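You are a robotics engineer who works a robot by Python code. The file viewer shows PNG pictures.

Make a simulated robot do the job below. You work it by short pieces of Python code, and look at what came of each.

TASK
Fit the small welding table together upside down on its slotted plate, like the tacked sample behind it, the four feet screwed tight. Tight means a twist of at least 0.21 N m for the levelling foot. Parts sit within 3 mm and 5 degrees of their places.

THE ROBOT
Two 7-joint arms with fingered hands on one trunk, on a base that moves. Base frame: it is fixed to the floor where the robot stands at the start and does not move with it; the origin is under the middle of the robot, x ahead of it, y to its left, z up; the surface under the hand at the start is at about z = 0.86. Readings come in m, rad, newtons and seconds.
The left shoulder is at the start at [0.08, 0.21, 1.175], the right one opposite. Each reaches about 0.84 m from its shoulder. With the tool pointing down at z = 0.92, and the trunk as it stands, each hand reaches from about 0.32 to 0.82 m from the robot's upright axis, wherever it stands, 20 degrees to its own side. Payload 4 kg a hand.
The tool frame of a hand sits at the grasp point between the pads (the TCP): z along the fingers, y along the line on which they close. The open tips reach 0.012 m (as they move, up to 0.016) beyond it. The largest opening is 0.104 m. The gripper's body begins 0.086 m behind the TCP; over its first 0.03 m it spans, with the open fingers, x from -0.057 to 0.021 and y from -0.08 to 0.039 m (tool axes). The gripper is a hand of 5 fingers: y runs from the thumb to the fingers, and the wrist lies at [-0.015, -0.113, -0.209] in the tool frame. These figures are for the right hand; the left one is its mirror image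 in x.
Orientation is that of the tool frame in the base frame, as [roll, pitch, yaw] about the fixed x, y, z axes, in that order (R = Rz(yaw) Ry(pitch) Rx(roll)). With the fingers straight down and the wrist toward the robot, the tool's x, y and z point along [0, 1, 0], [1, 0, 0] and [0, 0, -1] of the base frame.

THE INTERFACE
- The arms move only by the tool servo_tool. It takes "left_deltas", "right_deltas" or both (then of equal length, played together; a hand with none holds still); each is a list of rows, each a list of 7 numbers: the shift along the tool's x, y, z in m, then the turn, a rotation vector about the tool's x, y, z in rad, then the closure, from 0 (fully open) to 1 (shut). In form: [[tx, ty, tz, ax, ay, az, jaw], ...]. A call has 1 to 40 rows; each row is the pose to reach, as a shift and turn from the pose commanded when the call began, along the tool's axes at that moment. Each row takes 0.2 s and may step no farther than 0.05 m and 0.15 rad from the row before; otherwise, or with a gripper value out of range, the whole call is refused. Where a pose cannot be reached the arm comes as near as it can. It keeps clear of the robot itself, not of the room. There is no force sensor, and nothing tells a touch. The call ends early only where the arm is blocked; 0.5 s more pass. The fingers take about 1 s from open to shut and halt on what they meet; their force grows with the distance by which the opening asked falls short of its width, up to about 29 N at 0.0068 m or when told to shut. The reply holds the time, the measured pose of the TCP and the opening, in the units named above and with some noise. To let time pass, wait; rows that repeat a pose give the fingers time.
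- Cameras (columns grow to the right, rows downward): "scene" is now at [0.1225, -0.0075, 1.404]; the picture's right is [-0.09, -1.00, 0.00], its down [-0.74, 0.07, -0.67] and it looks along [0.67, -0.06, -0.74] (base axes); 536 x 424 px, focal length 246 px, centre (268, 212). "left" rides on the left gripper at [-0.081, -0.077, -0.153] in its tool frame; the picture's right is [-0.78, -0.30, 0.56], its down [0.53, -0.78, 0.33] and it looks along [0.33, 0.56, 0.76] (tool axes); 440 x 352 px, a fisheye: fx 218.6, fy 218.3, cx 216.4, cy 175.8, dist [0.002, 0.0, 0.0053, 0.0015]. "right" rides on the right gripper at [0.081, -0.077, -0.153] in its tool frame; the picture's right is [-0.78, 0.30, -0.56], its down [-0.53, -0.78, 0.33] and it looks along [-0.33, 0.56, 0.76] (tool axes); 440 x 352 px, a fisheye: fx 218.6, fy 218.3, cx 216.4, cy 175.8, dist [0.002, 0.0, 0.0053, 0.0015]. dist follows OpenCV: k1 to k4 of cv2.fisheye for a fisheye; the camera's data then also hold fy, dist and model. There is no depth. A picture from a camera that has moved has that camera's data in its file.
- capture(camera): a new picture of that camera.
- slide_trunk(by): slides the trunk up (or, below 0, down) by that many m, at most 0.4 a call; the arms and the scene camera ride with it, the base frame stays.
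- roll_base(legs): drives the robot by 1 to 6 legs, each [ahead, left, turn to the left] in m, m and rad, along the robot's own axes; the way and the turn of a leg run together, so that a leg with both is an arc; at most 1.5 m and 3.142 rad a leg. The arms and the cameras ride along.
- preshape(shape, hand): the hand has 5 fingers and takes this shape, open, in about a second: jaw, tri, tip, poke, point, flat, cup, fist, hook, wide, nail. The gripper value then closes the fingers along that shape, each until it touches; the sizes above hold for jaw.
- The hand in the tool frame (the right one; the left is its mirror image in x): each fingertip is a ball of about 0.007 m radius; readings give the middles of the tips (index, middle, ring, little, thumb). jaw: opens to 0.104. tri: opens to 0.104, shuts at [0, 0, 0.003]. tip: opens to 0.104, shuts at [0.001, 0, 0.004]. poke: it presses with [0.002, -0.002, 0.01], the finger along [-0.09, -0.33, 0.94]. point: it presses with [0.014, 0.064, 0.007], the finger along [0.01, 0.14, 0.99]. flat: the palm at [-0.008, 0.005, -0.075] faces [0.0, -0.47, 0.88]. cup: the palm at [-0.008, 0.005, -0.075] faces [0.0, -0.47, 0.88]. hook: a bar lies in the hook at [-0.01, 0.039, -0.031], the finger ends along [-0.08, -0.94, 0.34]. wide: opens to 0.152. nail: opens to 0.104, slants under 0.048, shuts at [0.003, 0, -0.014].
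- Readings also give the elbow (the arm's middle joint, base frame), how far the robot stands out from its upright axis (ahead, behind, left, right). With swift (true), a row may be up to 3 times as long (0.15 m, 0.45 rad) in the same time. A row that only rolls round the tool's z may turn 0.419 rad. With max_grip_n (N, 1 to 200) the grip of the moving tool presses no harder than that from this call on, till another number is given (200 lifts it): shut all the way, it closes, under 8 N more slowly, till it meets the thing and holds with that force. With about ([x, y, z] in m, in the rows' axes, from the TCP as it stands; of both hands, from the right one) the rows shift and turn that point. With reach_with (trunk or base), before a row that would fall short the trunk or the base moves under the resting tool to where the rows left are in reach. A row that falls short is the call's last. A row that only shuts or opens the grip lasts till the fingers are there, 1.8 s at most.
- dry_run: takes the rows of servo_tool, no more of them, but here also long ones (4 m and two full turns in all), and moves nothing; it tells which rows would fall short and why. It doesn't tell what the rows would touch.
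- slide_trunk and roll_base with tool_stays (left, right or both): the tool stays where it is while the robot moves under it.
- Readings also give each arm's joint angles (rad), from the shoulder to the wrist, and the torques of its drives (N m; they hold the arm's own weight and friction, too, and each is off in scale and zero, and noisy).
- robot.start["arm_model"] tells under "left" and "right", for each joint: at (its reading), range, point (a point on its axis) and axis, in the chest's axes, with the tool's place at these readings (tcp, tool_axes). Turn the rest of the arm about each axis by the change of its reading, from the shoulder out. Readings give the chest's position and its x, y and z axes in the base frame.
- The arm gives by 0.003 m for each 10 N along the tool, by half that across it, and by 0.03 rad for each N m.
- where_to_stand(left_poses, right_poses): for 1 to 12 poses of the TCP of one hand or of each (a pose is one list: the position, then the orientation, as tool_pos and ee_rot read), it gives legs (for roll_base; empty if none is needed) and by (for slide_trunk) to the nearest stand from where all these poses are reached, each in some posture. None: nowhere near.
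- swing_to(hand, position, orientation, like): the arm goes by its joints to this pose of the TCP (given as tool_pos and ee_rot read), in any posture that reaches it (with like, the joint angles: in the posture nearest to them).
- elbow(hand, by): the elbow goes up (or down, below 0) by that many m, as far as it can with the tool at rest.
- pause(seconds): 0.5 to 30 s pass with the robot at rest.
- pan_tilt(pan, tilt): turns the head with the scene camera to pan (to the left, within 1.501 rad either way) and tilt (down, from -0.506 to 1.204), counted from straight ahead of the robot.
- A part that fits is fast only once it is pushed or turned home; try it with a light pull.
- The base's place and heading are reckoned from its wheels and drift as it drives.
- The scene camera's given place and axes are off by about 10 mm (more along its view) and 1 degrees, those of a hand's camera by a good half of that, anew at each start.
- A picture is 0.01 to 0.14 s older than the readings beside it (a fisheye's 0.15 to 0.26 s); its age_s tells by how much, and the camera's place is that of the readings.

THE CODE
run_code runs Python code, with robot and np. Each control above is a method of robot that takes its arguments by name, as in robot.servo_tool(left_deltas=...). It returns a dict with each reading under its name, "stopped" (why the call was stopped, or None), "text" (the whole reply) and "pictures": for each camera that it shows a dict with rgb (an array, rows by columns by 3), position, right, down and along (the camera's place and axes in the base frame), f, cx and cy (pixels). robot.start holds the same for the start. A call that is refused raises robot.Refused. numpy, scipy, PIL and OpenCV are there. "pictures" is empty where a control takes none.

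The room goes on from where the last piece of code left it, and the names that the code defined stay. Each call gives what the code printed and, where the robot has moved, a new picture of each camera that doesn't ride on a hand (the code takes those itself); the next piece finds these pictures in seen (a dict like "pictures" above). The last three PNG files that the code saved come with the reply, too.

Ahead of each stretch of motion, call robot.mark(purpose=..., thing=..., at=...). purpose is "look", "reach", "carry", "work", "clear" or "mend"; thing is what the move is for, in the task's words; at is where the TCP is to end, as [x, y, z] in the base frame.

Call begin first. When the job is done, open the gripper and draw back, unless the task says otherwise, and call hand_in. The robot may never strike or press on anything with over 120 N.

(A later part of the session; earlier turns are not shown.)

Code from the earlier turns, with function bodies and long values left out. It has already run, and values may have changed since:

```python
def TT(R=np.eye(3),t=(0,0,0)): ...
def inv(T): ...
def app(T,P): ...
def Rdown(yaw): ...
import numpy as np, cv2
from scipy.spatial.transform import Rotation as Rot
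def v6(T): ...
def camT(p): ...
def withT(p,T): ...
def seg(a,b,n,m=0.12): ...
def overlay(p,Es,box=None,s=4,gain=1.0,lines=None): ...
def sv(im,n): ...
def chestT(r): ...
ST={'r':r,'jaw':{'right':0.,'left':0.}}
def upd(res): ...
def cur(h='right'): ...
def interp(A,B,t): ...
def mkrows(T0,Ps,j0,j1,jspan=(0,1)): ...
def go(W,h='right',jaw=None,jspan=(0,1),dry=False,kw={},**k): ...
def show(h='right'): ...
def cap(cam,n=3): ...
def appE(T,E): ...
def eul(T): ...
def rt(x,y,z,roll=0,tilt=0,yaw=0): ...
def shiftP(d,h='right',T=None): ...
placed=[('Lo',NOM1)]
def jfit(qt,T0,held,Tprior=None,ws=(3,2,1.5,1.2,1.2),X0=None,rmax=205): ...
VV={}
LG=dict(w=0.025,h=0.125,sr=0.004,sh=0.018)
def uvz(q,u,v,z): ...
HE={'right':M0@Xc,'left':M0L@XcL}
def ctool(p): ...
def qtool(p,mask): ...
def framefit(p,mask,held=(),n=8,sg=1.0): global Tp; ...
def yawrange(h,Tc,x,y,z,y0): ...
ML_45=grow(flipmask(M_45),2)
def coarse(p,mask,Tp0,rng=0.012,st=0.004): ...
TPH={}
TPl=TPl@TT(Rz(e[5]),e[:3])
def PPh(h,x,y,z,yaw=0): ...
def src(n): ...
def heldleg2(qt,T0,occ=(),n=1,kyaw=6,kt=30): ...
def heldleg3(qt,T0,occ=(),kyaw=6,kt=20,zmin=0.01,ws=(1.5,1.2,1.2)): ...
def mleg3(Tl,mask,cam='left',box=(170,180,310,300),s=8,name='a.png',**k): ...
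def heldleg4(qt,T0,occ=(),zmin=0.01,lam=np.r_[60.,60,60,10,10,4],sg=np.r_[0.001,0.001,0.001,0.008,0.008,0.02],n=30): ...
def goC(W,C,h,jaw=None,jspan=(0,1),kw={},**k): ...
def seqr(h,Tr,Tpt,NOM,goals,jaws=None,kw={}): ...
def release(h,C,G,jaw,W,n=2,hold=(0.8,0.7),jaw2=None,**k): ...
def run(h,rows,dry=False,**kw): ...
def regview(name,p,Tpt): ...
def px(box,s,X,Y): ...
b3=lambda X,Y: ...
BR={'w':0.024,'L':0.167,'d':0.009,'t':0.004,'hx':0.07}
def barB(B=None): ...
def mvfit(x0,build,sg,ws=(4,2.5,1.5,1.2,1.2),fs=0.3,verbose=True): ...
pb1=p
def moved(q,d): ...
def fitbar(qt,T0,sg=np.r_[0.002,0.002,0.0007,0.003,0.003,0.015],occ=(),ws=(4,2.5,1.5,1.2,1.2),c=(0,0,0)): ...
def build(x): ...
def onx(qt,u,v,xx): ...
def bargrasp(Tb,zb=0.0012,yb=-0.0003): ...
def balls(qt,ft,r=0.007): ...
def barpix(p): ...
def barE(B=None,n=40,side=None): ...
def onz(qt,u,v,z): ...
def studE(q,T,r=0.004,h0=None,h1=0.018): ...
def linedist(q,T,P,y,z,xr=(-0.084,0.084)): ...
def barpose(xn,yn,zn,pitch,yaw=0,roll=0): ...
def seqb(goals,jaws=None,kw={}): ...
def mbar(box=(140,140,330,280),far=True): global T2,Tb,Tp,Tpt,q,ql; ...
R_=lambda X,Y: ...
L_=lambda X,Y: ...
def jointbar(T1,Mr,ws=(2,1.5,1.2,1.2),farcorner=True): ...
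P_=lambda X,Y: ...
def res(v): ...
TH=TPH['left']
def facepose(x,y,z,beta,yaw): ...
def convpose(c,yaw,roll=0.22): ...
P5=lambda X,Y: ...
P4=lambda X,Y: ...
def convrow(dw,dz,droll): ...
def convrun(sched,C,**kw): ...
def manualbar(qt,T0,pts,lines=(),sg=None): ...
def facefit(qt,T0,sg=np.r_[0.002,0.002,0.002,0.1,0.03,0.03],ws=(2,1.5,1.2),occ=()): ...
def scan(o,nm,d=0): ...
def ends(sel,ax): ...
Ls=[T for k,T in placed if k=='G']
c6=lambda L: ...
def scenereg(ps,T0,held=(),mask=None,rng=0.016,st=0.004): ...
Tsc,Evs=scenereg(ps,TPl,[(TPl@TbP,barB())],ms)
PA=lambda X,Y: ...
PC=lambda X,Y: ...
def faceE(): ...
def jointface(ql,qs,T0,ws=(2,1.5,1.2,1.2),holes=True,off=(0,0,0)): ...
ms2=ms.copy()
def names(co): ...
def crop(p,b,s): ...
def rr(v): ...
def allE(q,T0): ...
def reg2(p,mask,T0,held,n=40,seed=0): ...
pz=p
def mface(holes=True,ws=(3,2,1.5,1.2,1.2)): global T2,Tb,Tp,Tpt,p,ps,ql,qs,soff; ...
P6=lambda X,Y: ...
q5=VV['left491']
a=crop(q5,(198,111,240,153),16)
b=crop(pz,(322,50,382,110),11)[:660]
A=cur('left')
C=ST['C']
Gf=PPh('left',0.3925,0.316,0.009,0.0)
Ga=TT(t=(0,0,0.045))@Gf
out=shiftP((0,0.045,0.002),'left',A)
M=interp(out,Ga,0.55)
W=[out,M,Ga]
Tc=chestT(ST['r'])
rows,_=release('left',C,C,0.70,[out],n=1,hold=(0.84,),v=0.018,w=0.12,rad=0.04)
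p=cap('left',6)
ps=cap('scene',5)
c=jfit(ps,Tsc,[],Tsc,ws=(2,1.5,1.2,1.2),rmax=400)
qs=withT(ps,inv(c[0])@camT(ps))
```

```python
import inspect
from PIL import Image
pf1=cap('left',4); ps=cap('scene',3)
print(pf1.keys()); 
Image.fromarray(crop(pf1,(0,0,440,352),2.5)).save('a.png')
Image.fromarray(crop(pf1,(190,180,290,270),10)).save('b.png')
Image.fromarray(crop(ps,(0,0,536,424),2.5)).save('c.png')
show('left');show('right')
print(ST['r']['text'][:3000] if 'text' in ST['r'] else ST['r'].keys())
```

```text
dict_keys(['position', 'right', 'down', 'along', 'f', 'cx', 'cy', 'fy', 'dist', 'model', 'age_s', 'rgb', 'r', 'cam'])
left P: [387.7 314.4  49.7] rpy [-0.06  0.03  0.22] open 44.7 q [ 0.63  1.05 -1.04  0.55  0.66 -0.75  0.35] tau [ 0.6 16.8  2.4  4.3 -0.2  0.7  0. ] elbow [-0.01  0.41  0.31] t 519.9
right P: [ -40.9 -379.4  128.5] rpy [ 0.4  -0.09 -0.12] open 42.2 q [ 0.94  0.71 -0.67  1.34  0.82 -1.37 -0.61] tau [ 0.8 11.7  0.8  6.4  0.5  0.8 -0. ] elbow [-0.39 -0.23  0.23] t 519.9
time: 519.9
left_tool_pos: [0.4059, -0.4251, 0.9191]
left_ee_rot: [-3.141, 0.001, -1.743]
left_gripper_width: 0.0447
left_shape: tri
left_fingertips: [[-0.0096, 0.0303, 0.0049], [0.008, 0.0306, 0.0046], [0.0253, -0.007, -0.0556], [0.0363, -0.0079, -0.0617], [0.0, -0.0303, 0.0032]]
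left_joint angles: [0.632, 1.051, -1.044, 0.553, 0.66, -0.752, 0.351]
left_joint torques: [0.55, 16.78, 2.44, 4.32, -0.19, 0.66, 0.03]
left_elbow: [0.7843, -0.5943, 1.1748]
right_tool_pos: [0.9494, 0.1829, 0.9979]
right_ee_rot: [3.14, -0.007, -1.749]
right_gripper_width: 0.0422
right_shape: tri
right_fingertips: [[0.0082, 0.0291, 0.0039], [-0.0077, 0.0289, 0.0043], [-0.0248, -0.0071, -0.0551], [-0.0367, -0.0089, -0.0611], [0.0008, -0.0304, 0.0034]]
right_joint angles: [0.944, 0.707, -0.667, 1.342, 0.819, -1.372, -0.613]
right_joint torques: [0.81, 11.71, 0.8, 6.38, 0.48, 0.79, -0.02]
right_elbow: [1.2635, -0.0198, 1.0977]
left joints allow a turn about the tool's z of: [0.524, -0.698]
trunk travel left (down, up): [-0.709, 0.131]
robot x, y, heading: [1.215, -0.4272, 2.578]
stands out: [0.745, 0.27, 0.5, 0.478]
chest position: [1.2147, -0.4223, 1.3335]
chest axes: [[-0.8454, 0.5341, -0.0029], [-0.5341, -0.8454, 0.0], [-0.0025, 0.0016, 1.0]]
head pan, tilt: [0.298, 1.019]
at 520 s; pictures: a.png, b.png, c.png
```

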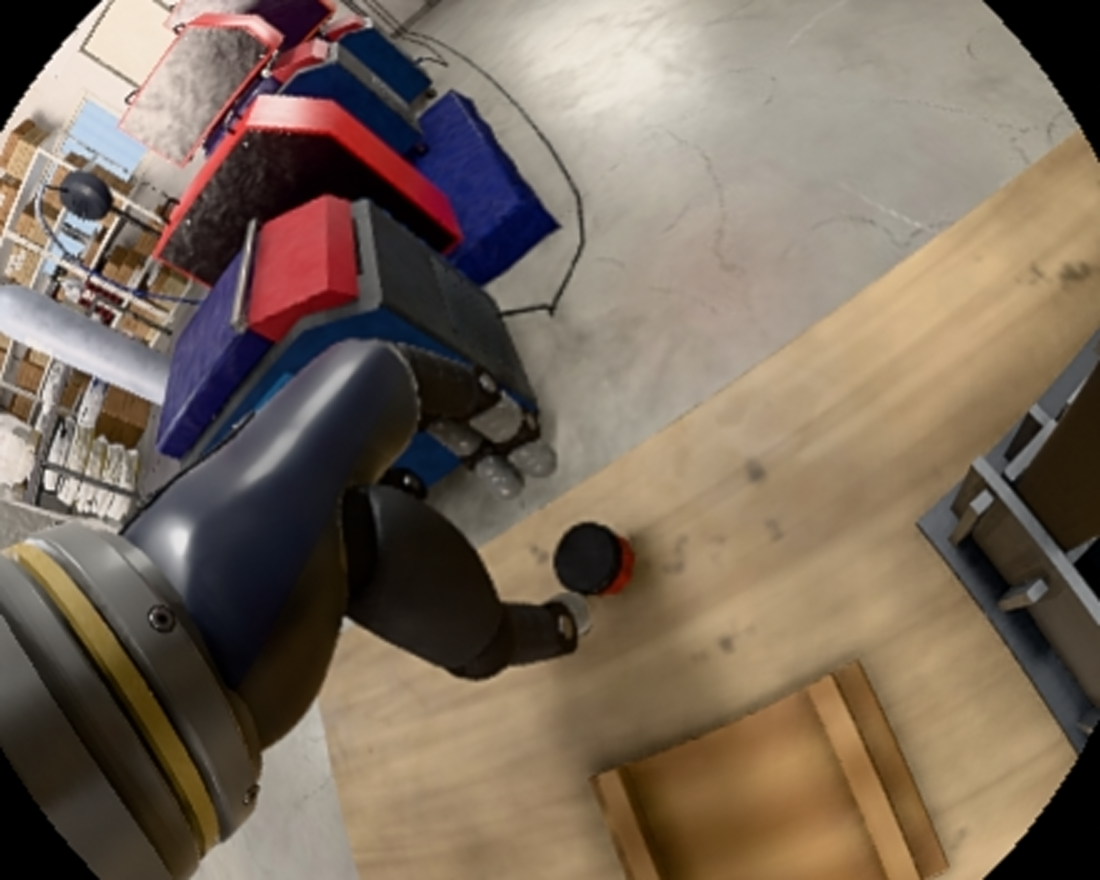

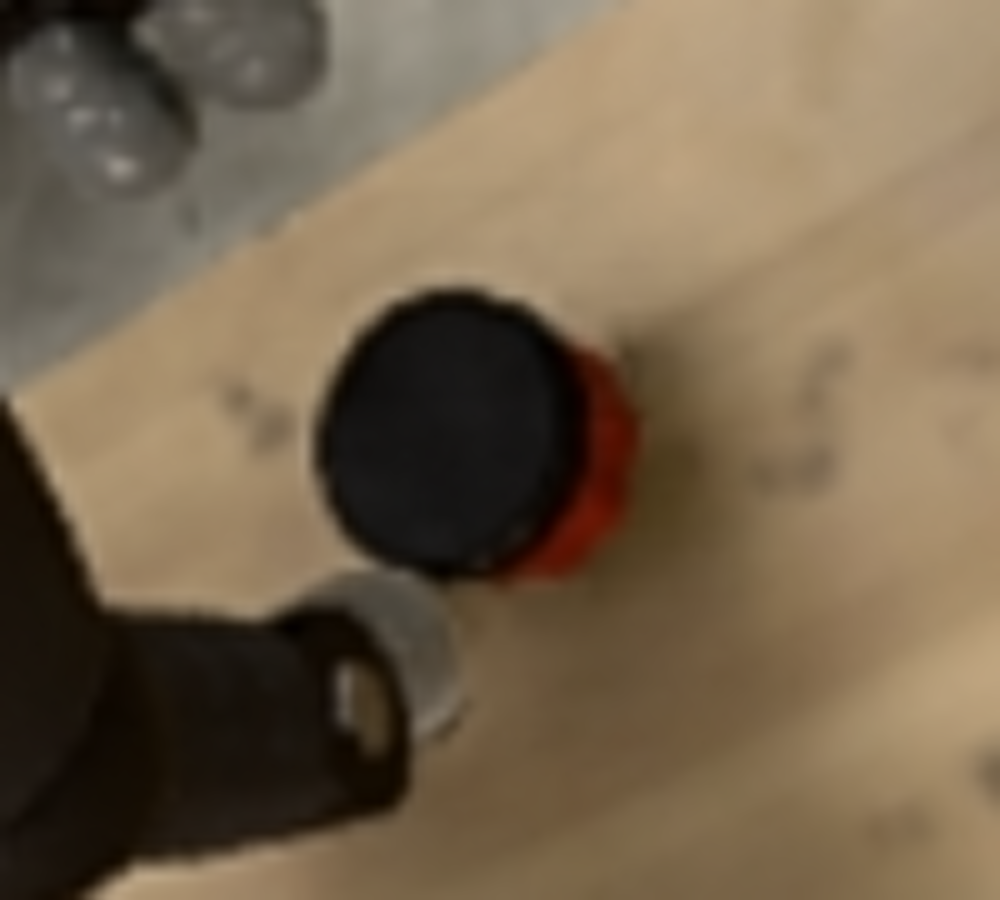

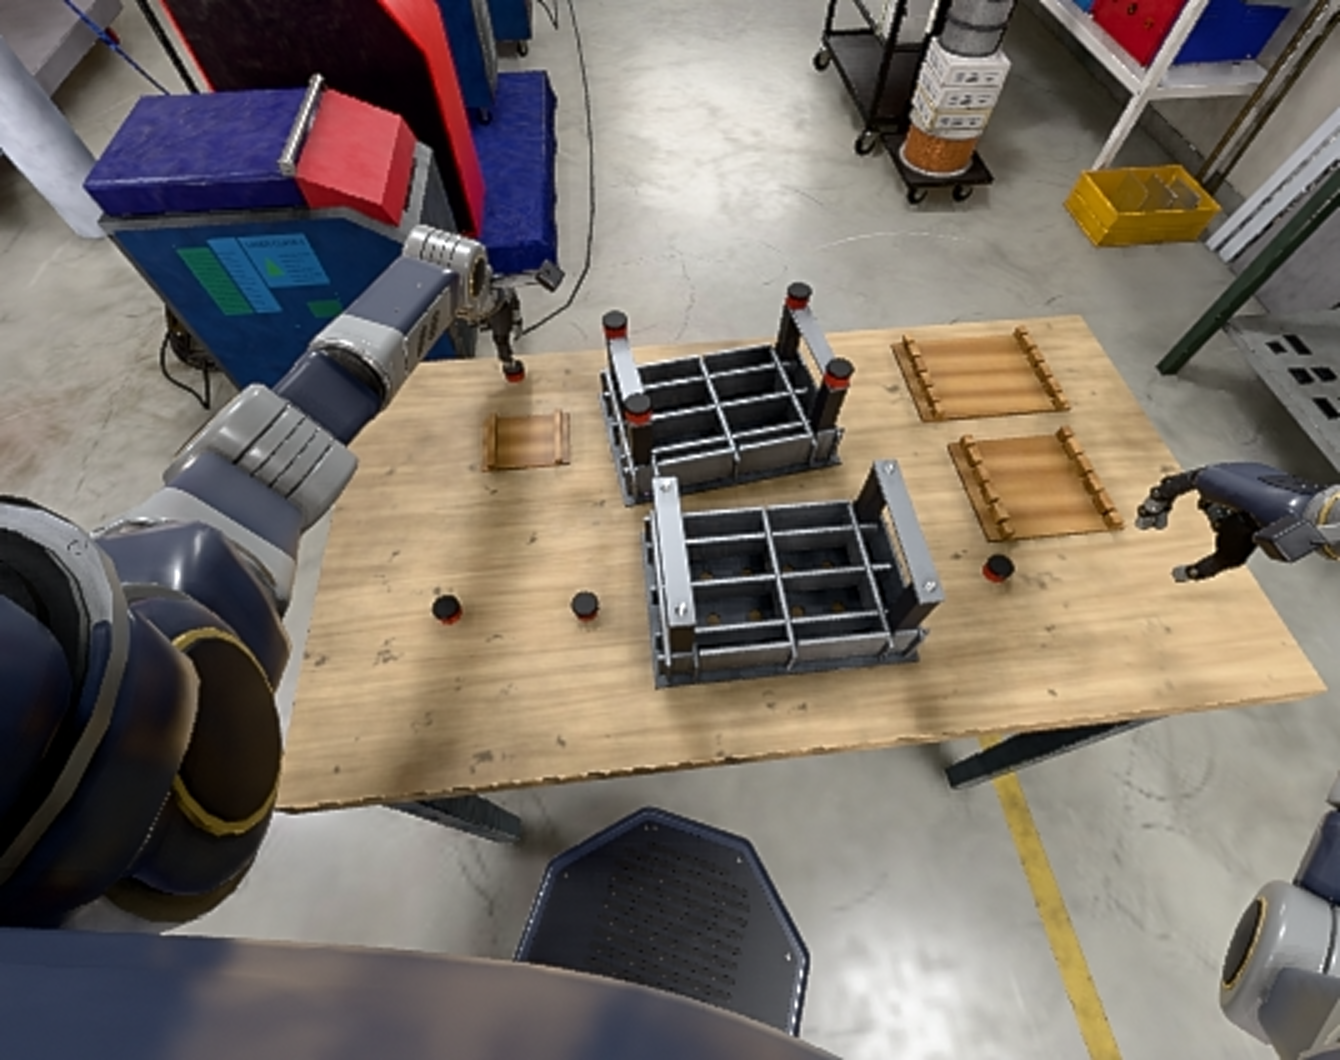

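```python
TH=TPH['left']
qf=withT(pf1,inv(TH)@ctool(pf1)@HE['left']); qf['mask']=None
print(qf['position'], pf1['age_s'])
# outline of pad: threshold
im=pf1['rgb'].astype(np.float32)
big=crop(pf1,(215,203,260,243),20).astype(np.float32)
big2=np.clip((big/255)**0.5*255,0,255).astype(np.uint8)
Image.fromarray(big2).save('a.png')
for z in (0.012,0.0145,0.017):
    print(z,[ (uvz(qf,u,v,z)*1000).round(1) for u,v in [(234.5,222.8),(221.1,224.0),(235,208.2),(234,237.6)]])
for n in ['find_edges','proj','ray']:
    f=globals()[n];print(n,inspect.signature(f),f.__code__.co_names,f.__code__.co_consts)
```

```text
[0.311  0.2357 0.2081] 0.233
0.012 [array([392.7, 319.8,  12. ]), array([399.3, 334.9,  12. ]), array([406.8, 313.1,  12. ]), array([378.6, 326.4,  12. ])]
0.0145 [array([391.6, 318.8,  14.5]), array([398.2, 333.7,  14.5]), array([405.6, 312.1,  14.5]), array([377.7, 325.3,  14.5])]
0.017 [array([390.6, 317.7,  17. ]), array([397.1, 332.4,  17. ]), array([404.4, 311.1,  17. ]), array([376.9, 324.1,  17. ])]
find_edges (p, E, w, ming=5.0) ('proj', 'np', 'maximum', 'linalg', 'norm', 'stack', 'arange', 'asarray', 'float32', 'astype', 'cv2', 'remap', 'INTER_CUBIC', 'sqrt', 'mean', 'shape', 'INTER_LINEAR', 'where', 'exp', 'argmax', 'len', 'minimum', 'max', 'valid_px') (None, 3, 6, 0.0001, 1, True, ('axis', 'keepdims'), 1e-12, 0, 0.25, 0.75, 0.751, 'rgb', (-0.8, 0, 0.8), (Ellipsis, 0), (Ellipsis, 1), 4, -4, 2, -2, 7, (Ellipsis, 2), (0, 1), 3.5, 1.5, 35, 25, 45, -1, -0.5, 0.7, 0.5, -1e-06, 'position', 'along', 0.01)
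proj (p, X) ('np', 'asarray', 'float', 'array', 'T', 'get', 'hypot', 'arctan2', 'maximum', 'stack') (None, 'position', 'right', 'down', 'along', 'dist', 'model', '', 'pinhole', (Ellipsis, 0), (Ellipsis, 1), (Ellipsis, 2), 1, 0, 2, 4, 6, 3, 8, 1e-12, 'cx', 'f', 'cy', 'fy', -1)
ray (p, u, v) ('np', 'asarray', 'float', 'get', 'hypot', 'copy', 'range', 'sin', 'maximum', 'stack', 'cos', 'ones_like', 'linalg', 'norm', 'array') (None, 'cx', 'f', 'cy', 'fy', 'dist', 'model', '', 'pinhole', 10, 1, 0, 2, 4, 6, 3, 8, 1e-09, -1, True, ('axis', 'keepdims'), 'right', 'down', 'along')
at 520 s; pictures: a.png
```

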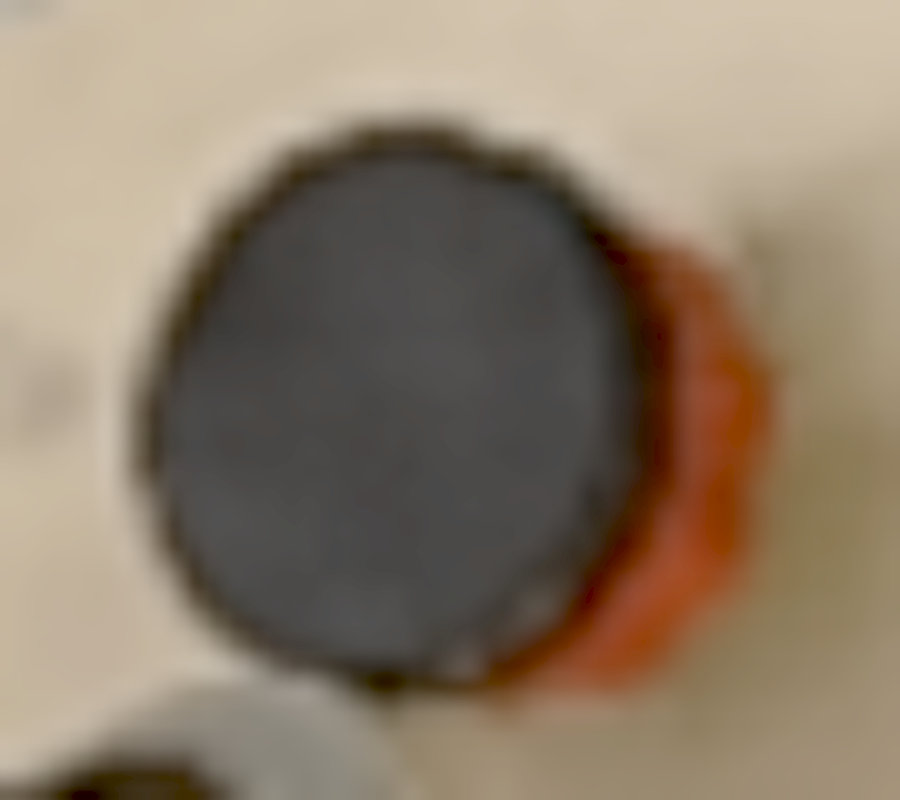

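```python
FT=dict(R=0.015,H=0.020,hp=0.005,rb=0.013)
def arcE(r,z,a0,a1,n):
    t=np.linspace(a0,a1,n);return np.c_[r*np.cos(t),r*np.sin(t),np.full(n,z),-np.sin(t),np.cos(t),np.zeros(n)]
def footE(q,T,R=None,H=None,hp=None,body=False,rb=None,near=True):
    R=R or FT['R'];H=H or FT['H'];hp=hp or FT['hp'];rb=rb or FT['rb']
    c=app(inv(T),q['position']);a=np.arctan2(c[1],c[0])
    o=[arcE(R,H,a+np.pi/2+0.05,a+1.5*np.pi-0.05,26)]
    if near:o.append(arcE(R,H-hp,a-np.pi/2+0.05,a+np.pi/2-0.05,22))
    if body:o.append(arcE(rb,0,a-1.2,a+1.2,20))
    return appE(T,np.vstack(o))
qf['mask']=ML_45
def b_(x): return [(qf,footE(qf,rt(x[0],x[1],-0.0055),R=x[2],hp=x[3]))]
x,s=mvfit([0.392,0.318,0.015,0.005],b_,[0.003,0.003,0.001,0.002]);print(x*1000,s*1000)
E=footE(qf,rt(x[0],x[1],-0.0055),R=x[2],hp=x[3],body=True)
im=overlay(qf,[E],(215,203,260,243),20,1.6)
Image.fromarray(im).save('a.png')
```

```text
35 pts 0.14 px
[392.043  319.651   15.3196   3.6396] [0.3185 0.1701 0.2613 1.0882]
at 520 s; pictures: a.png
```

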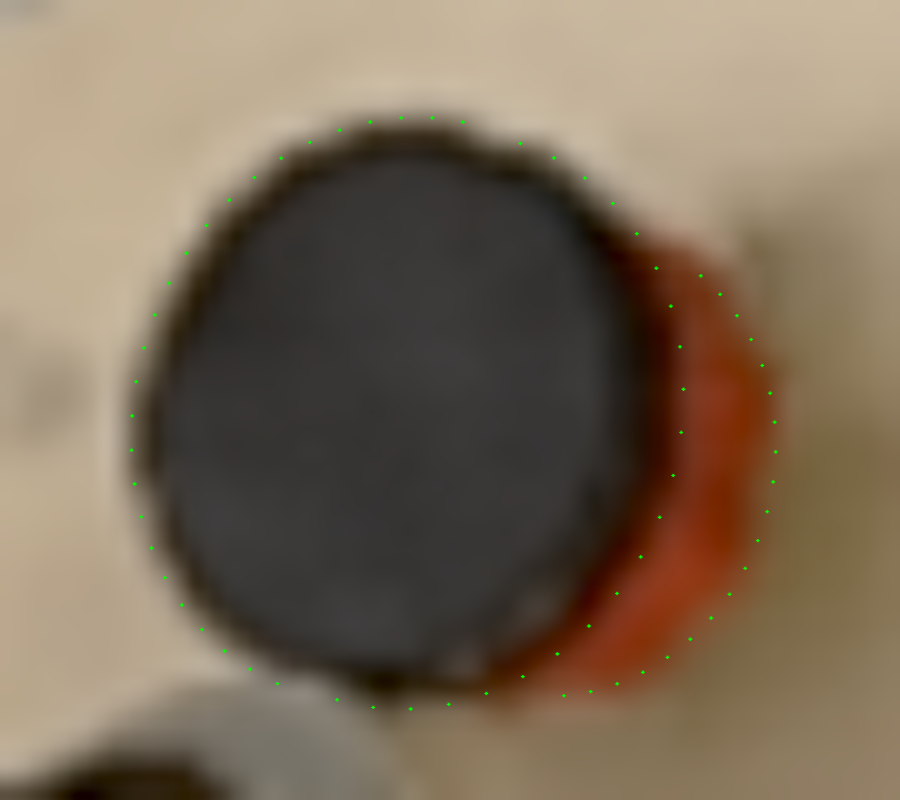

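```python
Gf=PPh('left',0.3910,0.3194,0.009,0)
robot.mark(purpose='reach',thing='levelling foot',at=Gf[:3,3].round(3).tolist())
go([PPh('left',0.3905,0.3190,0.030,0),Gf],'left',v=0.015)
show('left')
pf2=cap('left',4)
qf2=withT(pf2,inv(TH)@ctool(pf2)@HE['left']); qf2['mask']=ML_45
E=footE(qf2,rt(0.392,0.3196,-0.0055),hp=0.004,body=True)
ft=app(inv(TH)@ctool(pf2),np.array(ST['r']['left_fingertips']))[[0,1,4]]
Image.fromarray(overlay(qf2,[E,balls(qf2,ft)],(180,160,280,265),10,1.6)).save('a.png')
```

```text
left P: [386.2 315.7   4.7] rpy [-0.06  0.03  0.22] open 44.7 q [ 0.55  1.03 -1.    0.36  0.7  -0.61  0.27] tau [ 0.7 17.2  1.6  4.2 -0.2  0.7  0.1] elbow [-0.01  0.39  0.3 ] t 521.7
at 522 s; pictures: scene, a.png
```

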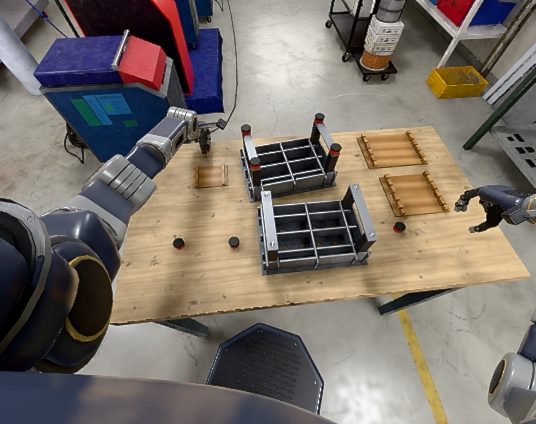

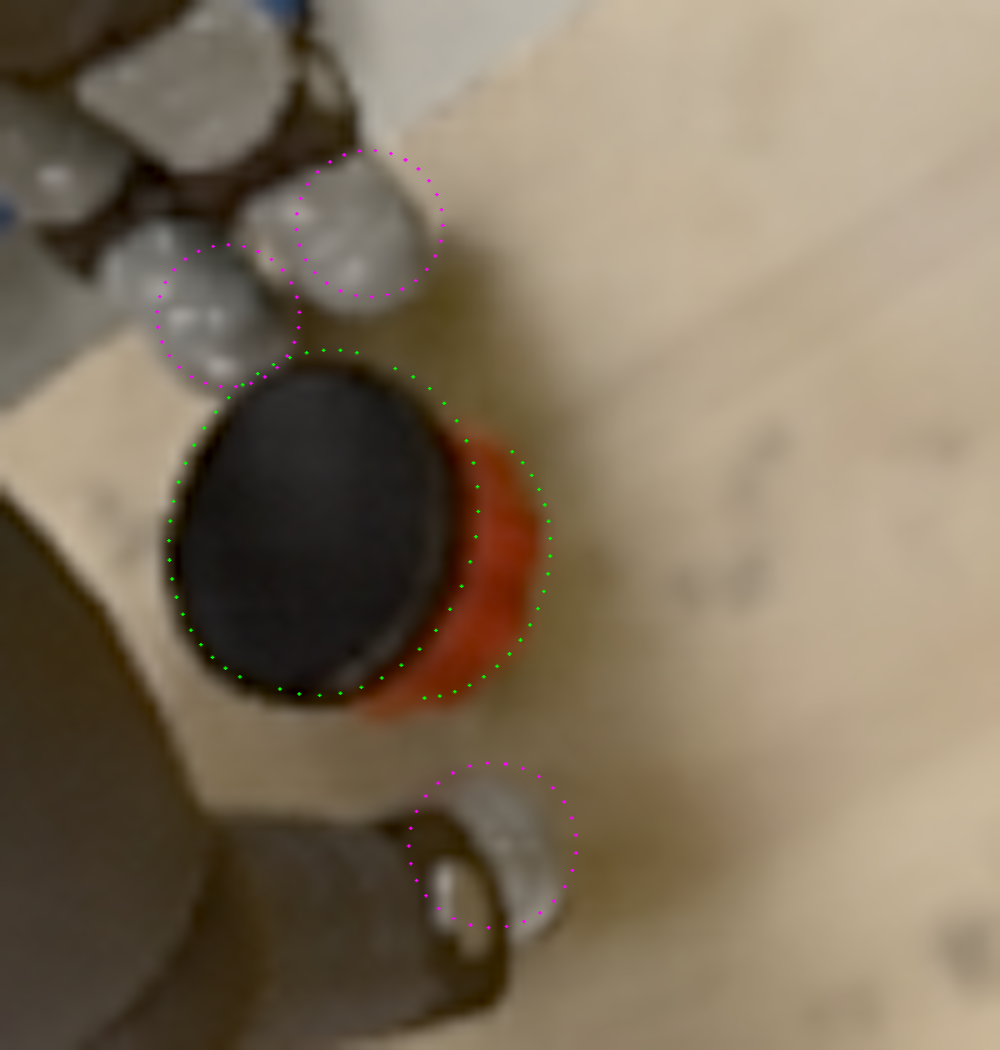

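```python
qf2['mask']=None
def b_(x): return [(q,footE(q,rt(x[0],x[1],x[2]),R=x[3],hp=x[4])) for q in (qf,qf2)]
try:
    x,s=mvfit([0.392,0.319,-0.0055,0.0152,0.004],b_,[0.003,0.003,0.003,0.001,0.002])
except Exception as e:
    print(e); qf2['mask']=np.ones_like(ML_45) if ML_45.dtype!=object else None
print(x*1000,s*1000)
Tf=rt(*x[:3]); print('foot in tool',eul(inv(ctool(pf2))@TH@Tf))
E=footE(qf2,Tf,R=x[3],hp=x[4],body=True)
Image.fromarray(overlay(qf2,[E],(180,160,280,265),10,1.6)).save('a.png')
print(type(ML_45),getattr(ML_45,'shape',None),getattr(ML_45,'dtype',None))
```

```text
82 pts 0.21 px
[391.7736 320.4185  -6.691   15.9389   1.955 ] [0.421  0.4379 0.847  0.132  0.4786]
foot in tool [    1.8     0.4    14.5     1.8 -3141.  -1569.3]
<class 'numpy.ndarray'> (352, 440) bool
at 522 s; pictures: a.png
```

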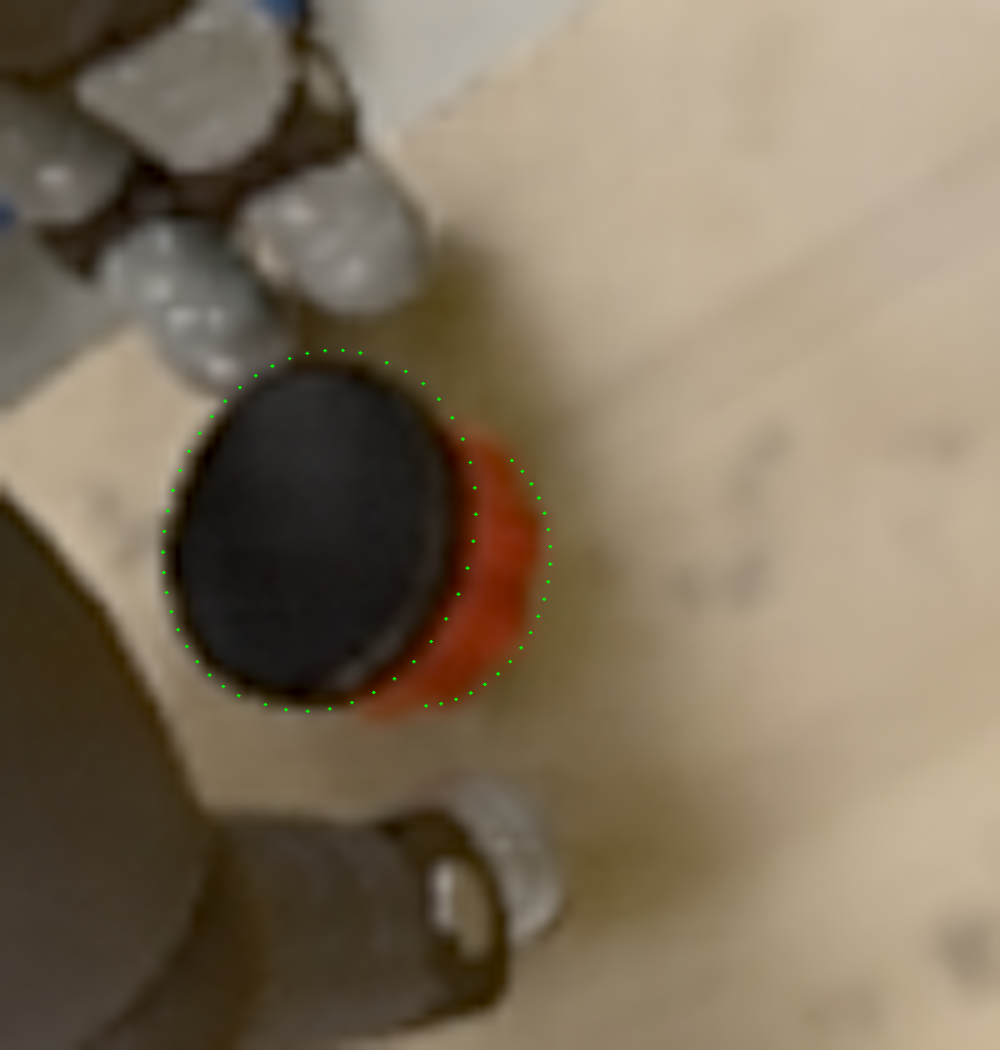

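```python
upd(robot.servo_tool(left_deltas=[[0.0015,0,0,0,0,0,0.62],[0.0015,0,0,0,0,0,1.0],[0.0015,0,0,0,0,0,1.0],[0.0015,0,0,0,0,0,1.0],[0.0015,0,0,0,0,0,1.0]],max_grip_n=12));ST['jaw']['left']=1.0
show('left');print(np.array(ST['r']['left_fingertips'])[[0,1,4]]*1000)
pf3=cap('left',4)
qt3=qtool(pf3,None)
Tft=inv(ctool(pf2))@TH@Tf
def footfit(qt,T0,free=(0.003,0.003,0.001,0.02,0.02),R=0.0157,hp=0.003,ws=(4,2.5,1.5,1.2,1.2)):
    b=lambda x:[(qt,footE(qt,T0@rt(x[0],x[1],x[2])@TT(Rot.from_rotvec([x[3],x[4],0]).as_matrix(),(0,0,0)),R=R,hp=hp))]
    x,s=mvfit([0,0,0,0,0],b,free,ws=ws);T=T0@rt(x[0],x[1],x[2])@TT(Rot.from_rotvec([x[3],x[4],0]).as_matrix(),(0,0,0))
    print('foot',(T[:3,3]*1000).round(1),'axis',T[:3,2].round(3),'sd',(s*1000).round(1));return T
T3=footfit(qt3,Tft,free=(0.003,0.003,0.0005,0.005,0.005))
ft=np.array(ST['r']['left_fingertips'])[[0,1,4]]
Image.fromarray(overlay(qt3,[footE(qt3,T3,R=0.0157,hp=0.003,body=True),balls(qt3,ft)],(180,160,280,265),10,1.6)).save('a.png')
```

```text
left P: [386.4 316.4   4.5] rpy [-0.06  0.03  0.22] open 23.4 q [ 0.55  1.03 -1.    0.36  0.7  -0.61  0.27] tau [ 0.8 17.2  1.7  4.5 -0.2  0.7  0.1] elbow [-0.01  0.39  0.3 ] t 523.8
[[ -9.   17.1   3.3]
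 [  8.8  16.9   4.3]
 [ -0.5 -19.7   3.4]]
46 pts 0.22 px
foot [ 0.6 -1.4 15. ] axis [ 0.003  0.002 -1.   ] sd [0.3 0.3 0.4 4.8 4.8]
at 524 s; pictures: scene, a.png
```

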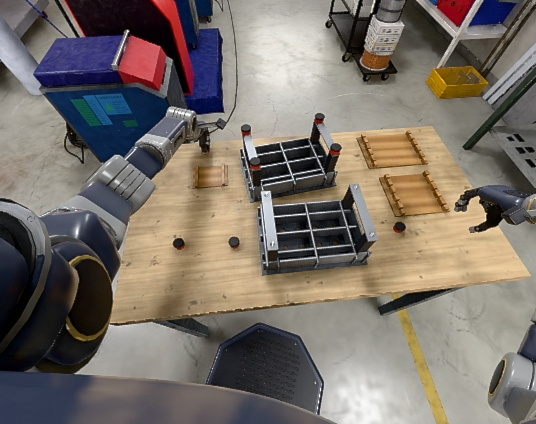

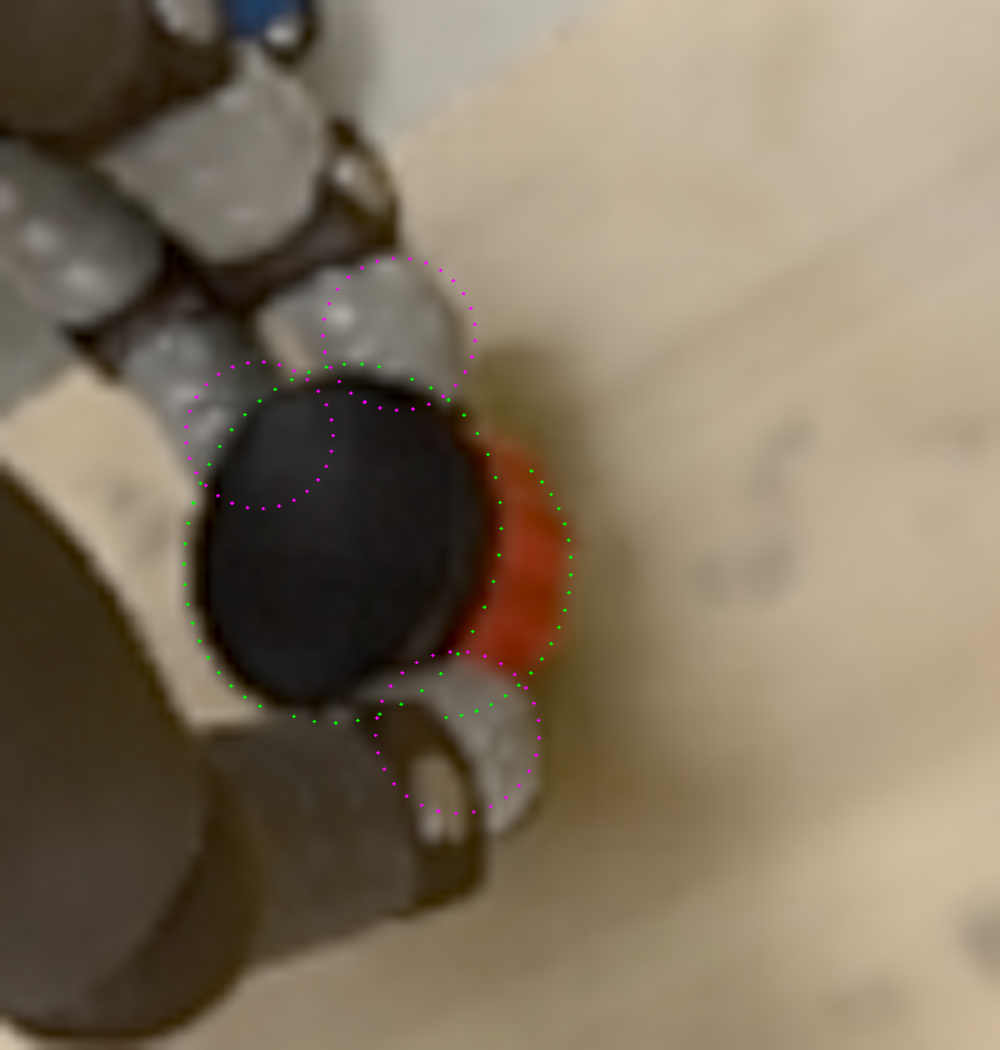

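```python
Tp=TPl@rt(-0.001,-0.002,-0.007)
H1=Tp@TT(Rdown(0.7),(0.070,0.120,0.185))
robot.mark(purpose='carry',thing='levelling foot',at=H1[:3,3].round(3).tolist())
upd(robot.slide_trunk(by=0.11));show('left')
W=[Tp@TT(Rdown(0.15),(0.27,0.29,0.185)),Tp@TT(Rdown(0.55),(0.10,0.16,0.200)),H1]
go(W,'left',v=0.04,dry=True)
print(ST['r']['left_fingertips'])
```

```text
left P: [385.7 316.9 115.3] rpy [-0.06 -0.09 -0.18] open 22.2 q [ 0.56  1.03 -1.05  0.37  0.74 -0.61  0.27] tau [ 1.5 17.8  1.7  4.1 -0.3  0.6  0.2] elbow [-0.01  0.4   0.41] t 525.7
[[-0.009, 0.0171, 0.0033], [0.0088, 0.0169, 0.0043], [0.0251, -0.005, -0.0657], [0.0368, -0.0065, -0.0702], [-0.0001, -0.02, 0.0029]]
at 526 s; pictures: scene
```

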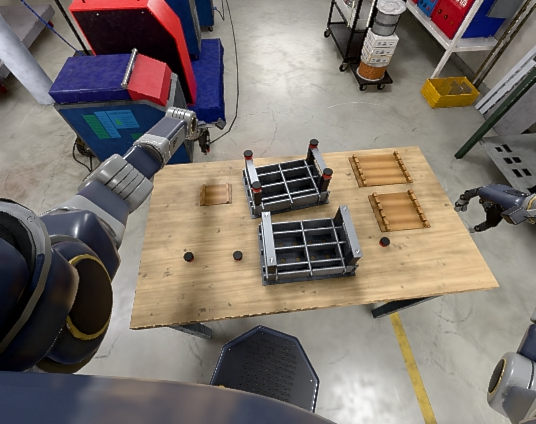

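```python
print(go(W,'left',v=0.04,dry=True))
pf4=cap('left',4);qt4=qtool(pf4,None)
T4=footfit(qt4,T3,free=(0.003,0.003,0.0005,0.03,0.03))
Image.fromarray(overlay(qt4,[footE(qt4,T4,R=0.0157,hp=0.003,body=True)],(180,160,280,265),10,1.6)).save('a.png')
# stroke reach test from H1
rows=[list(v6(inv(cur('left'))@w_))+[1.0] for w_ in W+[Tp@TT(Rdown(y),(0.070,0.120,0.160)) for y in (0.7,0.0,-0.7,-1.4,-2.0)]]
print(robot.dry_run(left_deltas=rows)['text'][:400])
```

```text
every row is in reach
left fingertips at the last pose, as now bent (base frame): [[0.734, -0.288, 1.043], [0.743, -0.303, 1.043], [0.77, -0.306, 1.113], [0.777, -0.316, 1.117], [0.771, -0.277, 1.044]]
47 pts 0.23 px
foot [ 0.6 -1.6 15.3] axis [ 0.016  0.013 -1.   ] sd [ 0.4  0.4  0.4 13.7 15.4]
every row is in reach
left fingertips at the last pose, as now bent (base frame): [[0.77, -0.278, 1.018], [0.756, -0.268, 1.018], [0.73, -0.277, 1.088], [0.72, -0.271, 1.092], [0.742, -0.303, 1.019]]
at 526 s; pictures: scene, a.png
```

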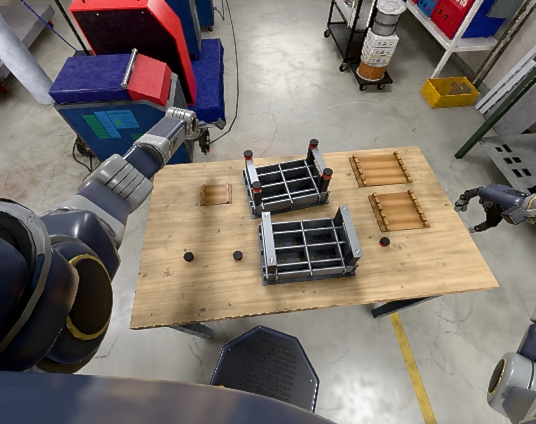

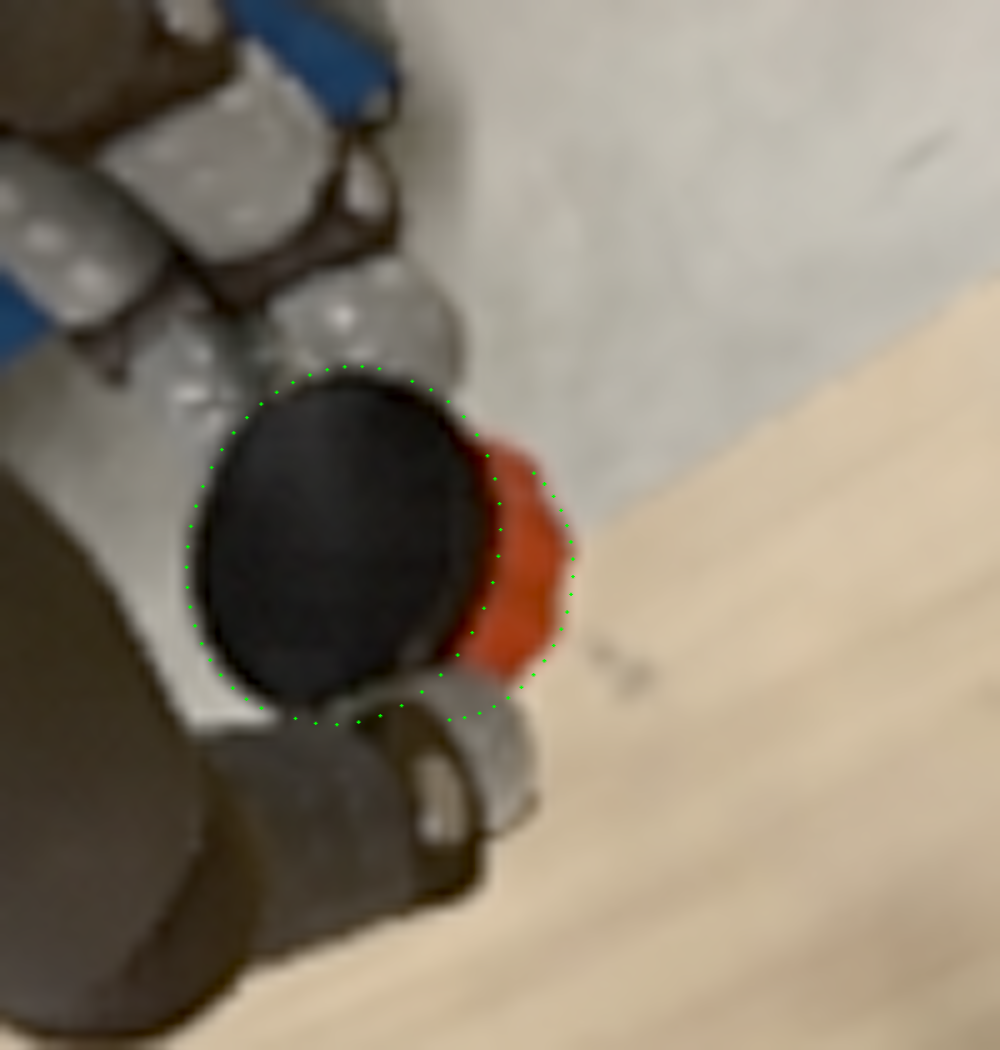

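```python
H1=Tp@TT(Rdown(0.7),(0.070,0.120,0.193))
W=[Tp@TT(Rdown(0.15),(0.27,0.29,0.190)),Tp@TT(Rdown(0.55),(0.10,0.16,0.205)),H1]
go(W,'left',v=0.04);show('left')
pf5=cap('left',4)
Image.fromarray(crop(pf5,(0,0,440,352),2.5)).save('a.png')
print(placed[-3:], LG)
```

```text
left P: [ 71.  117.4 184.2] rpy [-0.11 -0.09 40.21] open 21.7 q [ 0.3   0.58 -1.16  1.54 -0.11 -1.98  1.79] tau [ 0.6  9.9  2.6  4.6 -0.8 -0.2  0.1] elbow [-0.1   0.34  0.32] t 529.2
[('G', array([[ 1.  ,  0.  ,  0.  , -0.07],
       [ 0.  ,  1.  ,  0.  ,  0.12],
       [ 0.  ,  0.  ,  1.  ,  0.  ],
       [ 0.  ,  0.  ,  0.  ,  1.  ]])), ('B', array([[ 1.    ,  0.    ,  0.    ,  0.    ],
       [ 0.    ,  1.    ,  0.    , -0.12  ],
       [ 0.    ,  0.    ,  1.    ,  0.1294],
       [ 0.    ,  0.    ,  0.    ,  1.    ]])), ('B', array([[1.   , 0.   , 0.   , 0.   ],
       [0.   , 1.   , 0.   , 0.12 ],
       [0.   , 0.   , 1.   , 0.129],
       [0.   , 0.   , 0.   , 1.   ]]))] {'w': 0.0229, 'h': 0.1284, 'sr': 0.004, 'sh': 0.02}
at 529 s; pictures: scene, a.png
```

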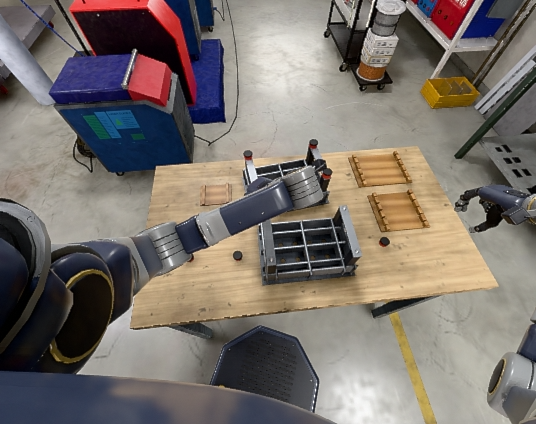

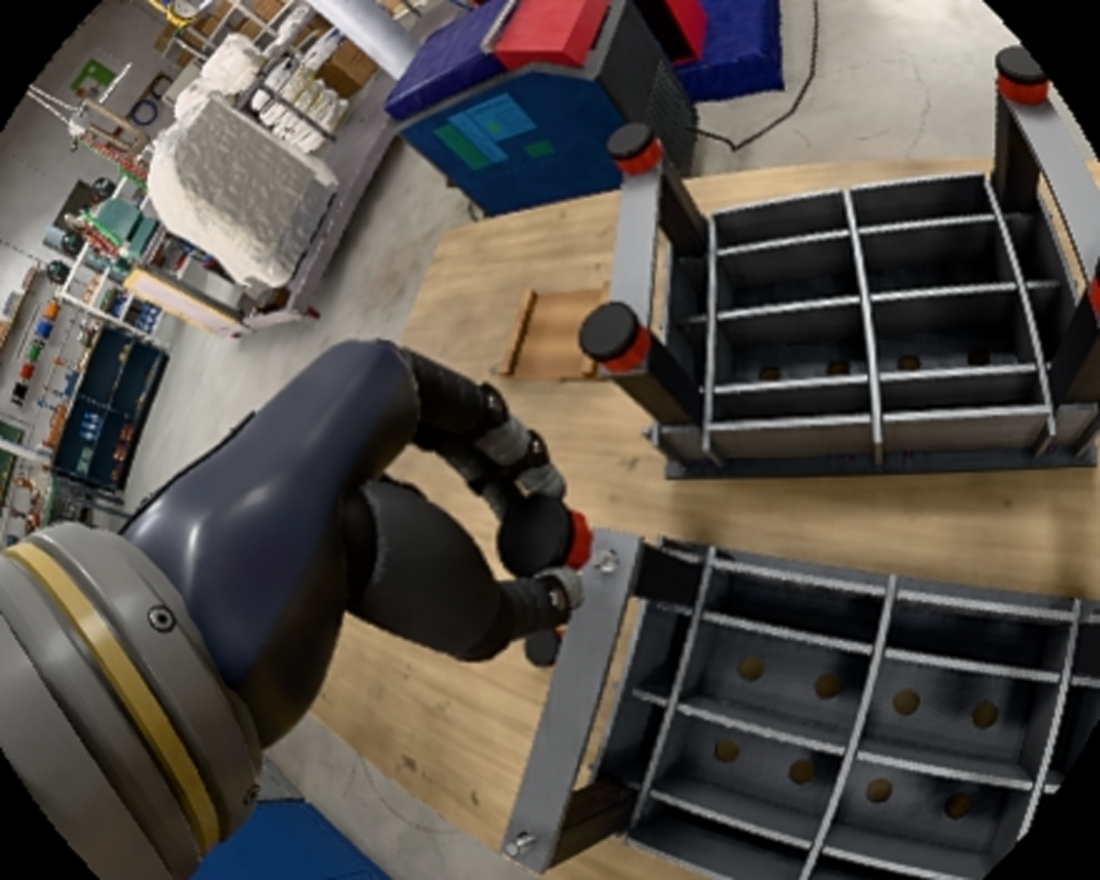

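```python
Tp=coarse(pf5,ML_45,Tp,rng=0.004,st=0.004)
qt5,Tpt5,Ev=framefit(pf5,ML_45)
print(BR)
qt5['mask']=None
T5=footfit(qt5,T4,free=(0.003,0.003,0.0005,0.03,0.03))
def stE(q,T,z0=0.135,z1=0.146,r=0.004):
    c=app(inv(T),q['position']);a=np.arctan2(c[1],c[0]);o=[]
    for s in(-1,1): o.append(seg((s*r*np.cos(a+np.pi/2),s*r*np.sin(a+np.pi/2),z0),(s*r*np.cos(a+np.pi/2),s*r*np.sin(a+np.pi/2),z1-0.001),6,0.05)[:,:6])
    o.append(arcE(r*0.85,z1,0,2*np.pi,14));return appE(T,np.vstack(o))
Eb=appE(Tpt5@rt(0,0.12,0.129),barE())
Es=np.vstack([stE(qt5,Tpt5@rt(x,0.12,0)) for x in(-0.07,0.07)])
Image.fromarray(overlay(qt5,[Ev,Eb,Es],(180,160,440,352),5,1.3)).save('a.png')
Image.fromarray(np.hstack([overlay(qt5,[Eb,Es,footE(qt5,T5,R=0.0157,hp=0.003,body=True)],(195,190,265,250),11,1.3),overlay(qt5,[],(195,190,265,250),11,1.3)])).save('b.png')
```

```text
coarse 2008 435 0.26
frame 1207 pts 0.22 px [ -0.   -0.4  -9.9  -4.3 -11.6  -2.7]
{'w': 0.0252, 'L': 0.1675, 'd': 0.0096, 't': 0.004, 'hx': 0.07}
44 pts 0.27 px
foot [ 0.7 -1.6 15.6] axis [ 0.014  0.019 -1.   ] sd [ 0.4  0.4  0.4 14.7 17.5]
at 529 s; pictures: a.png, b.png
```

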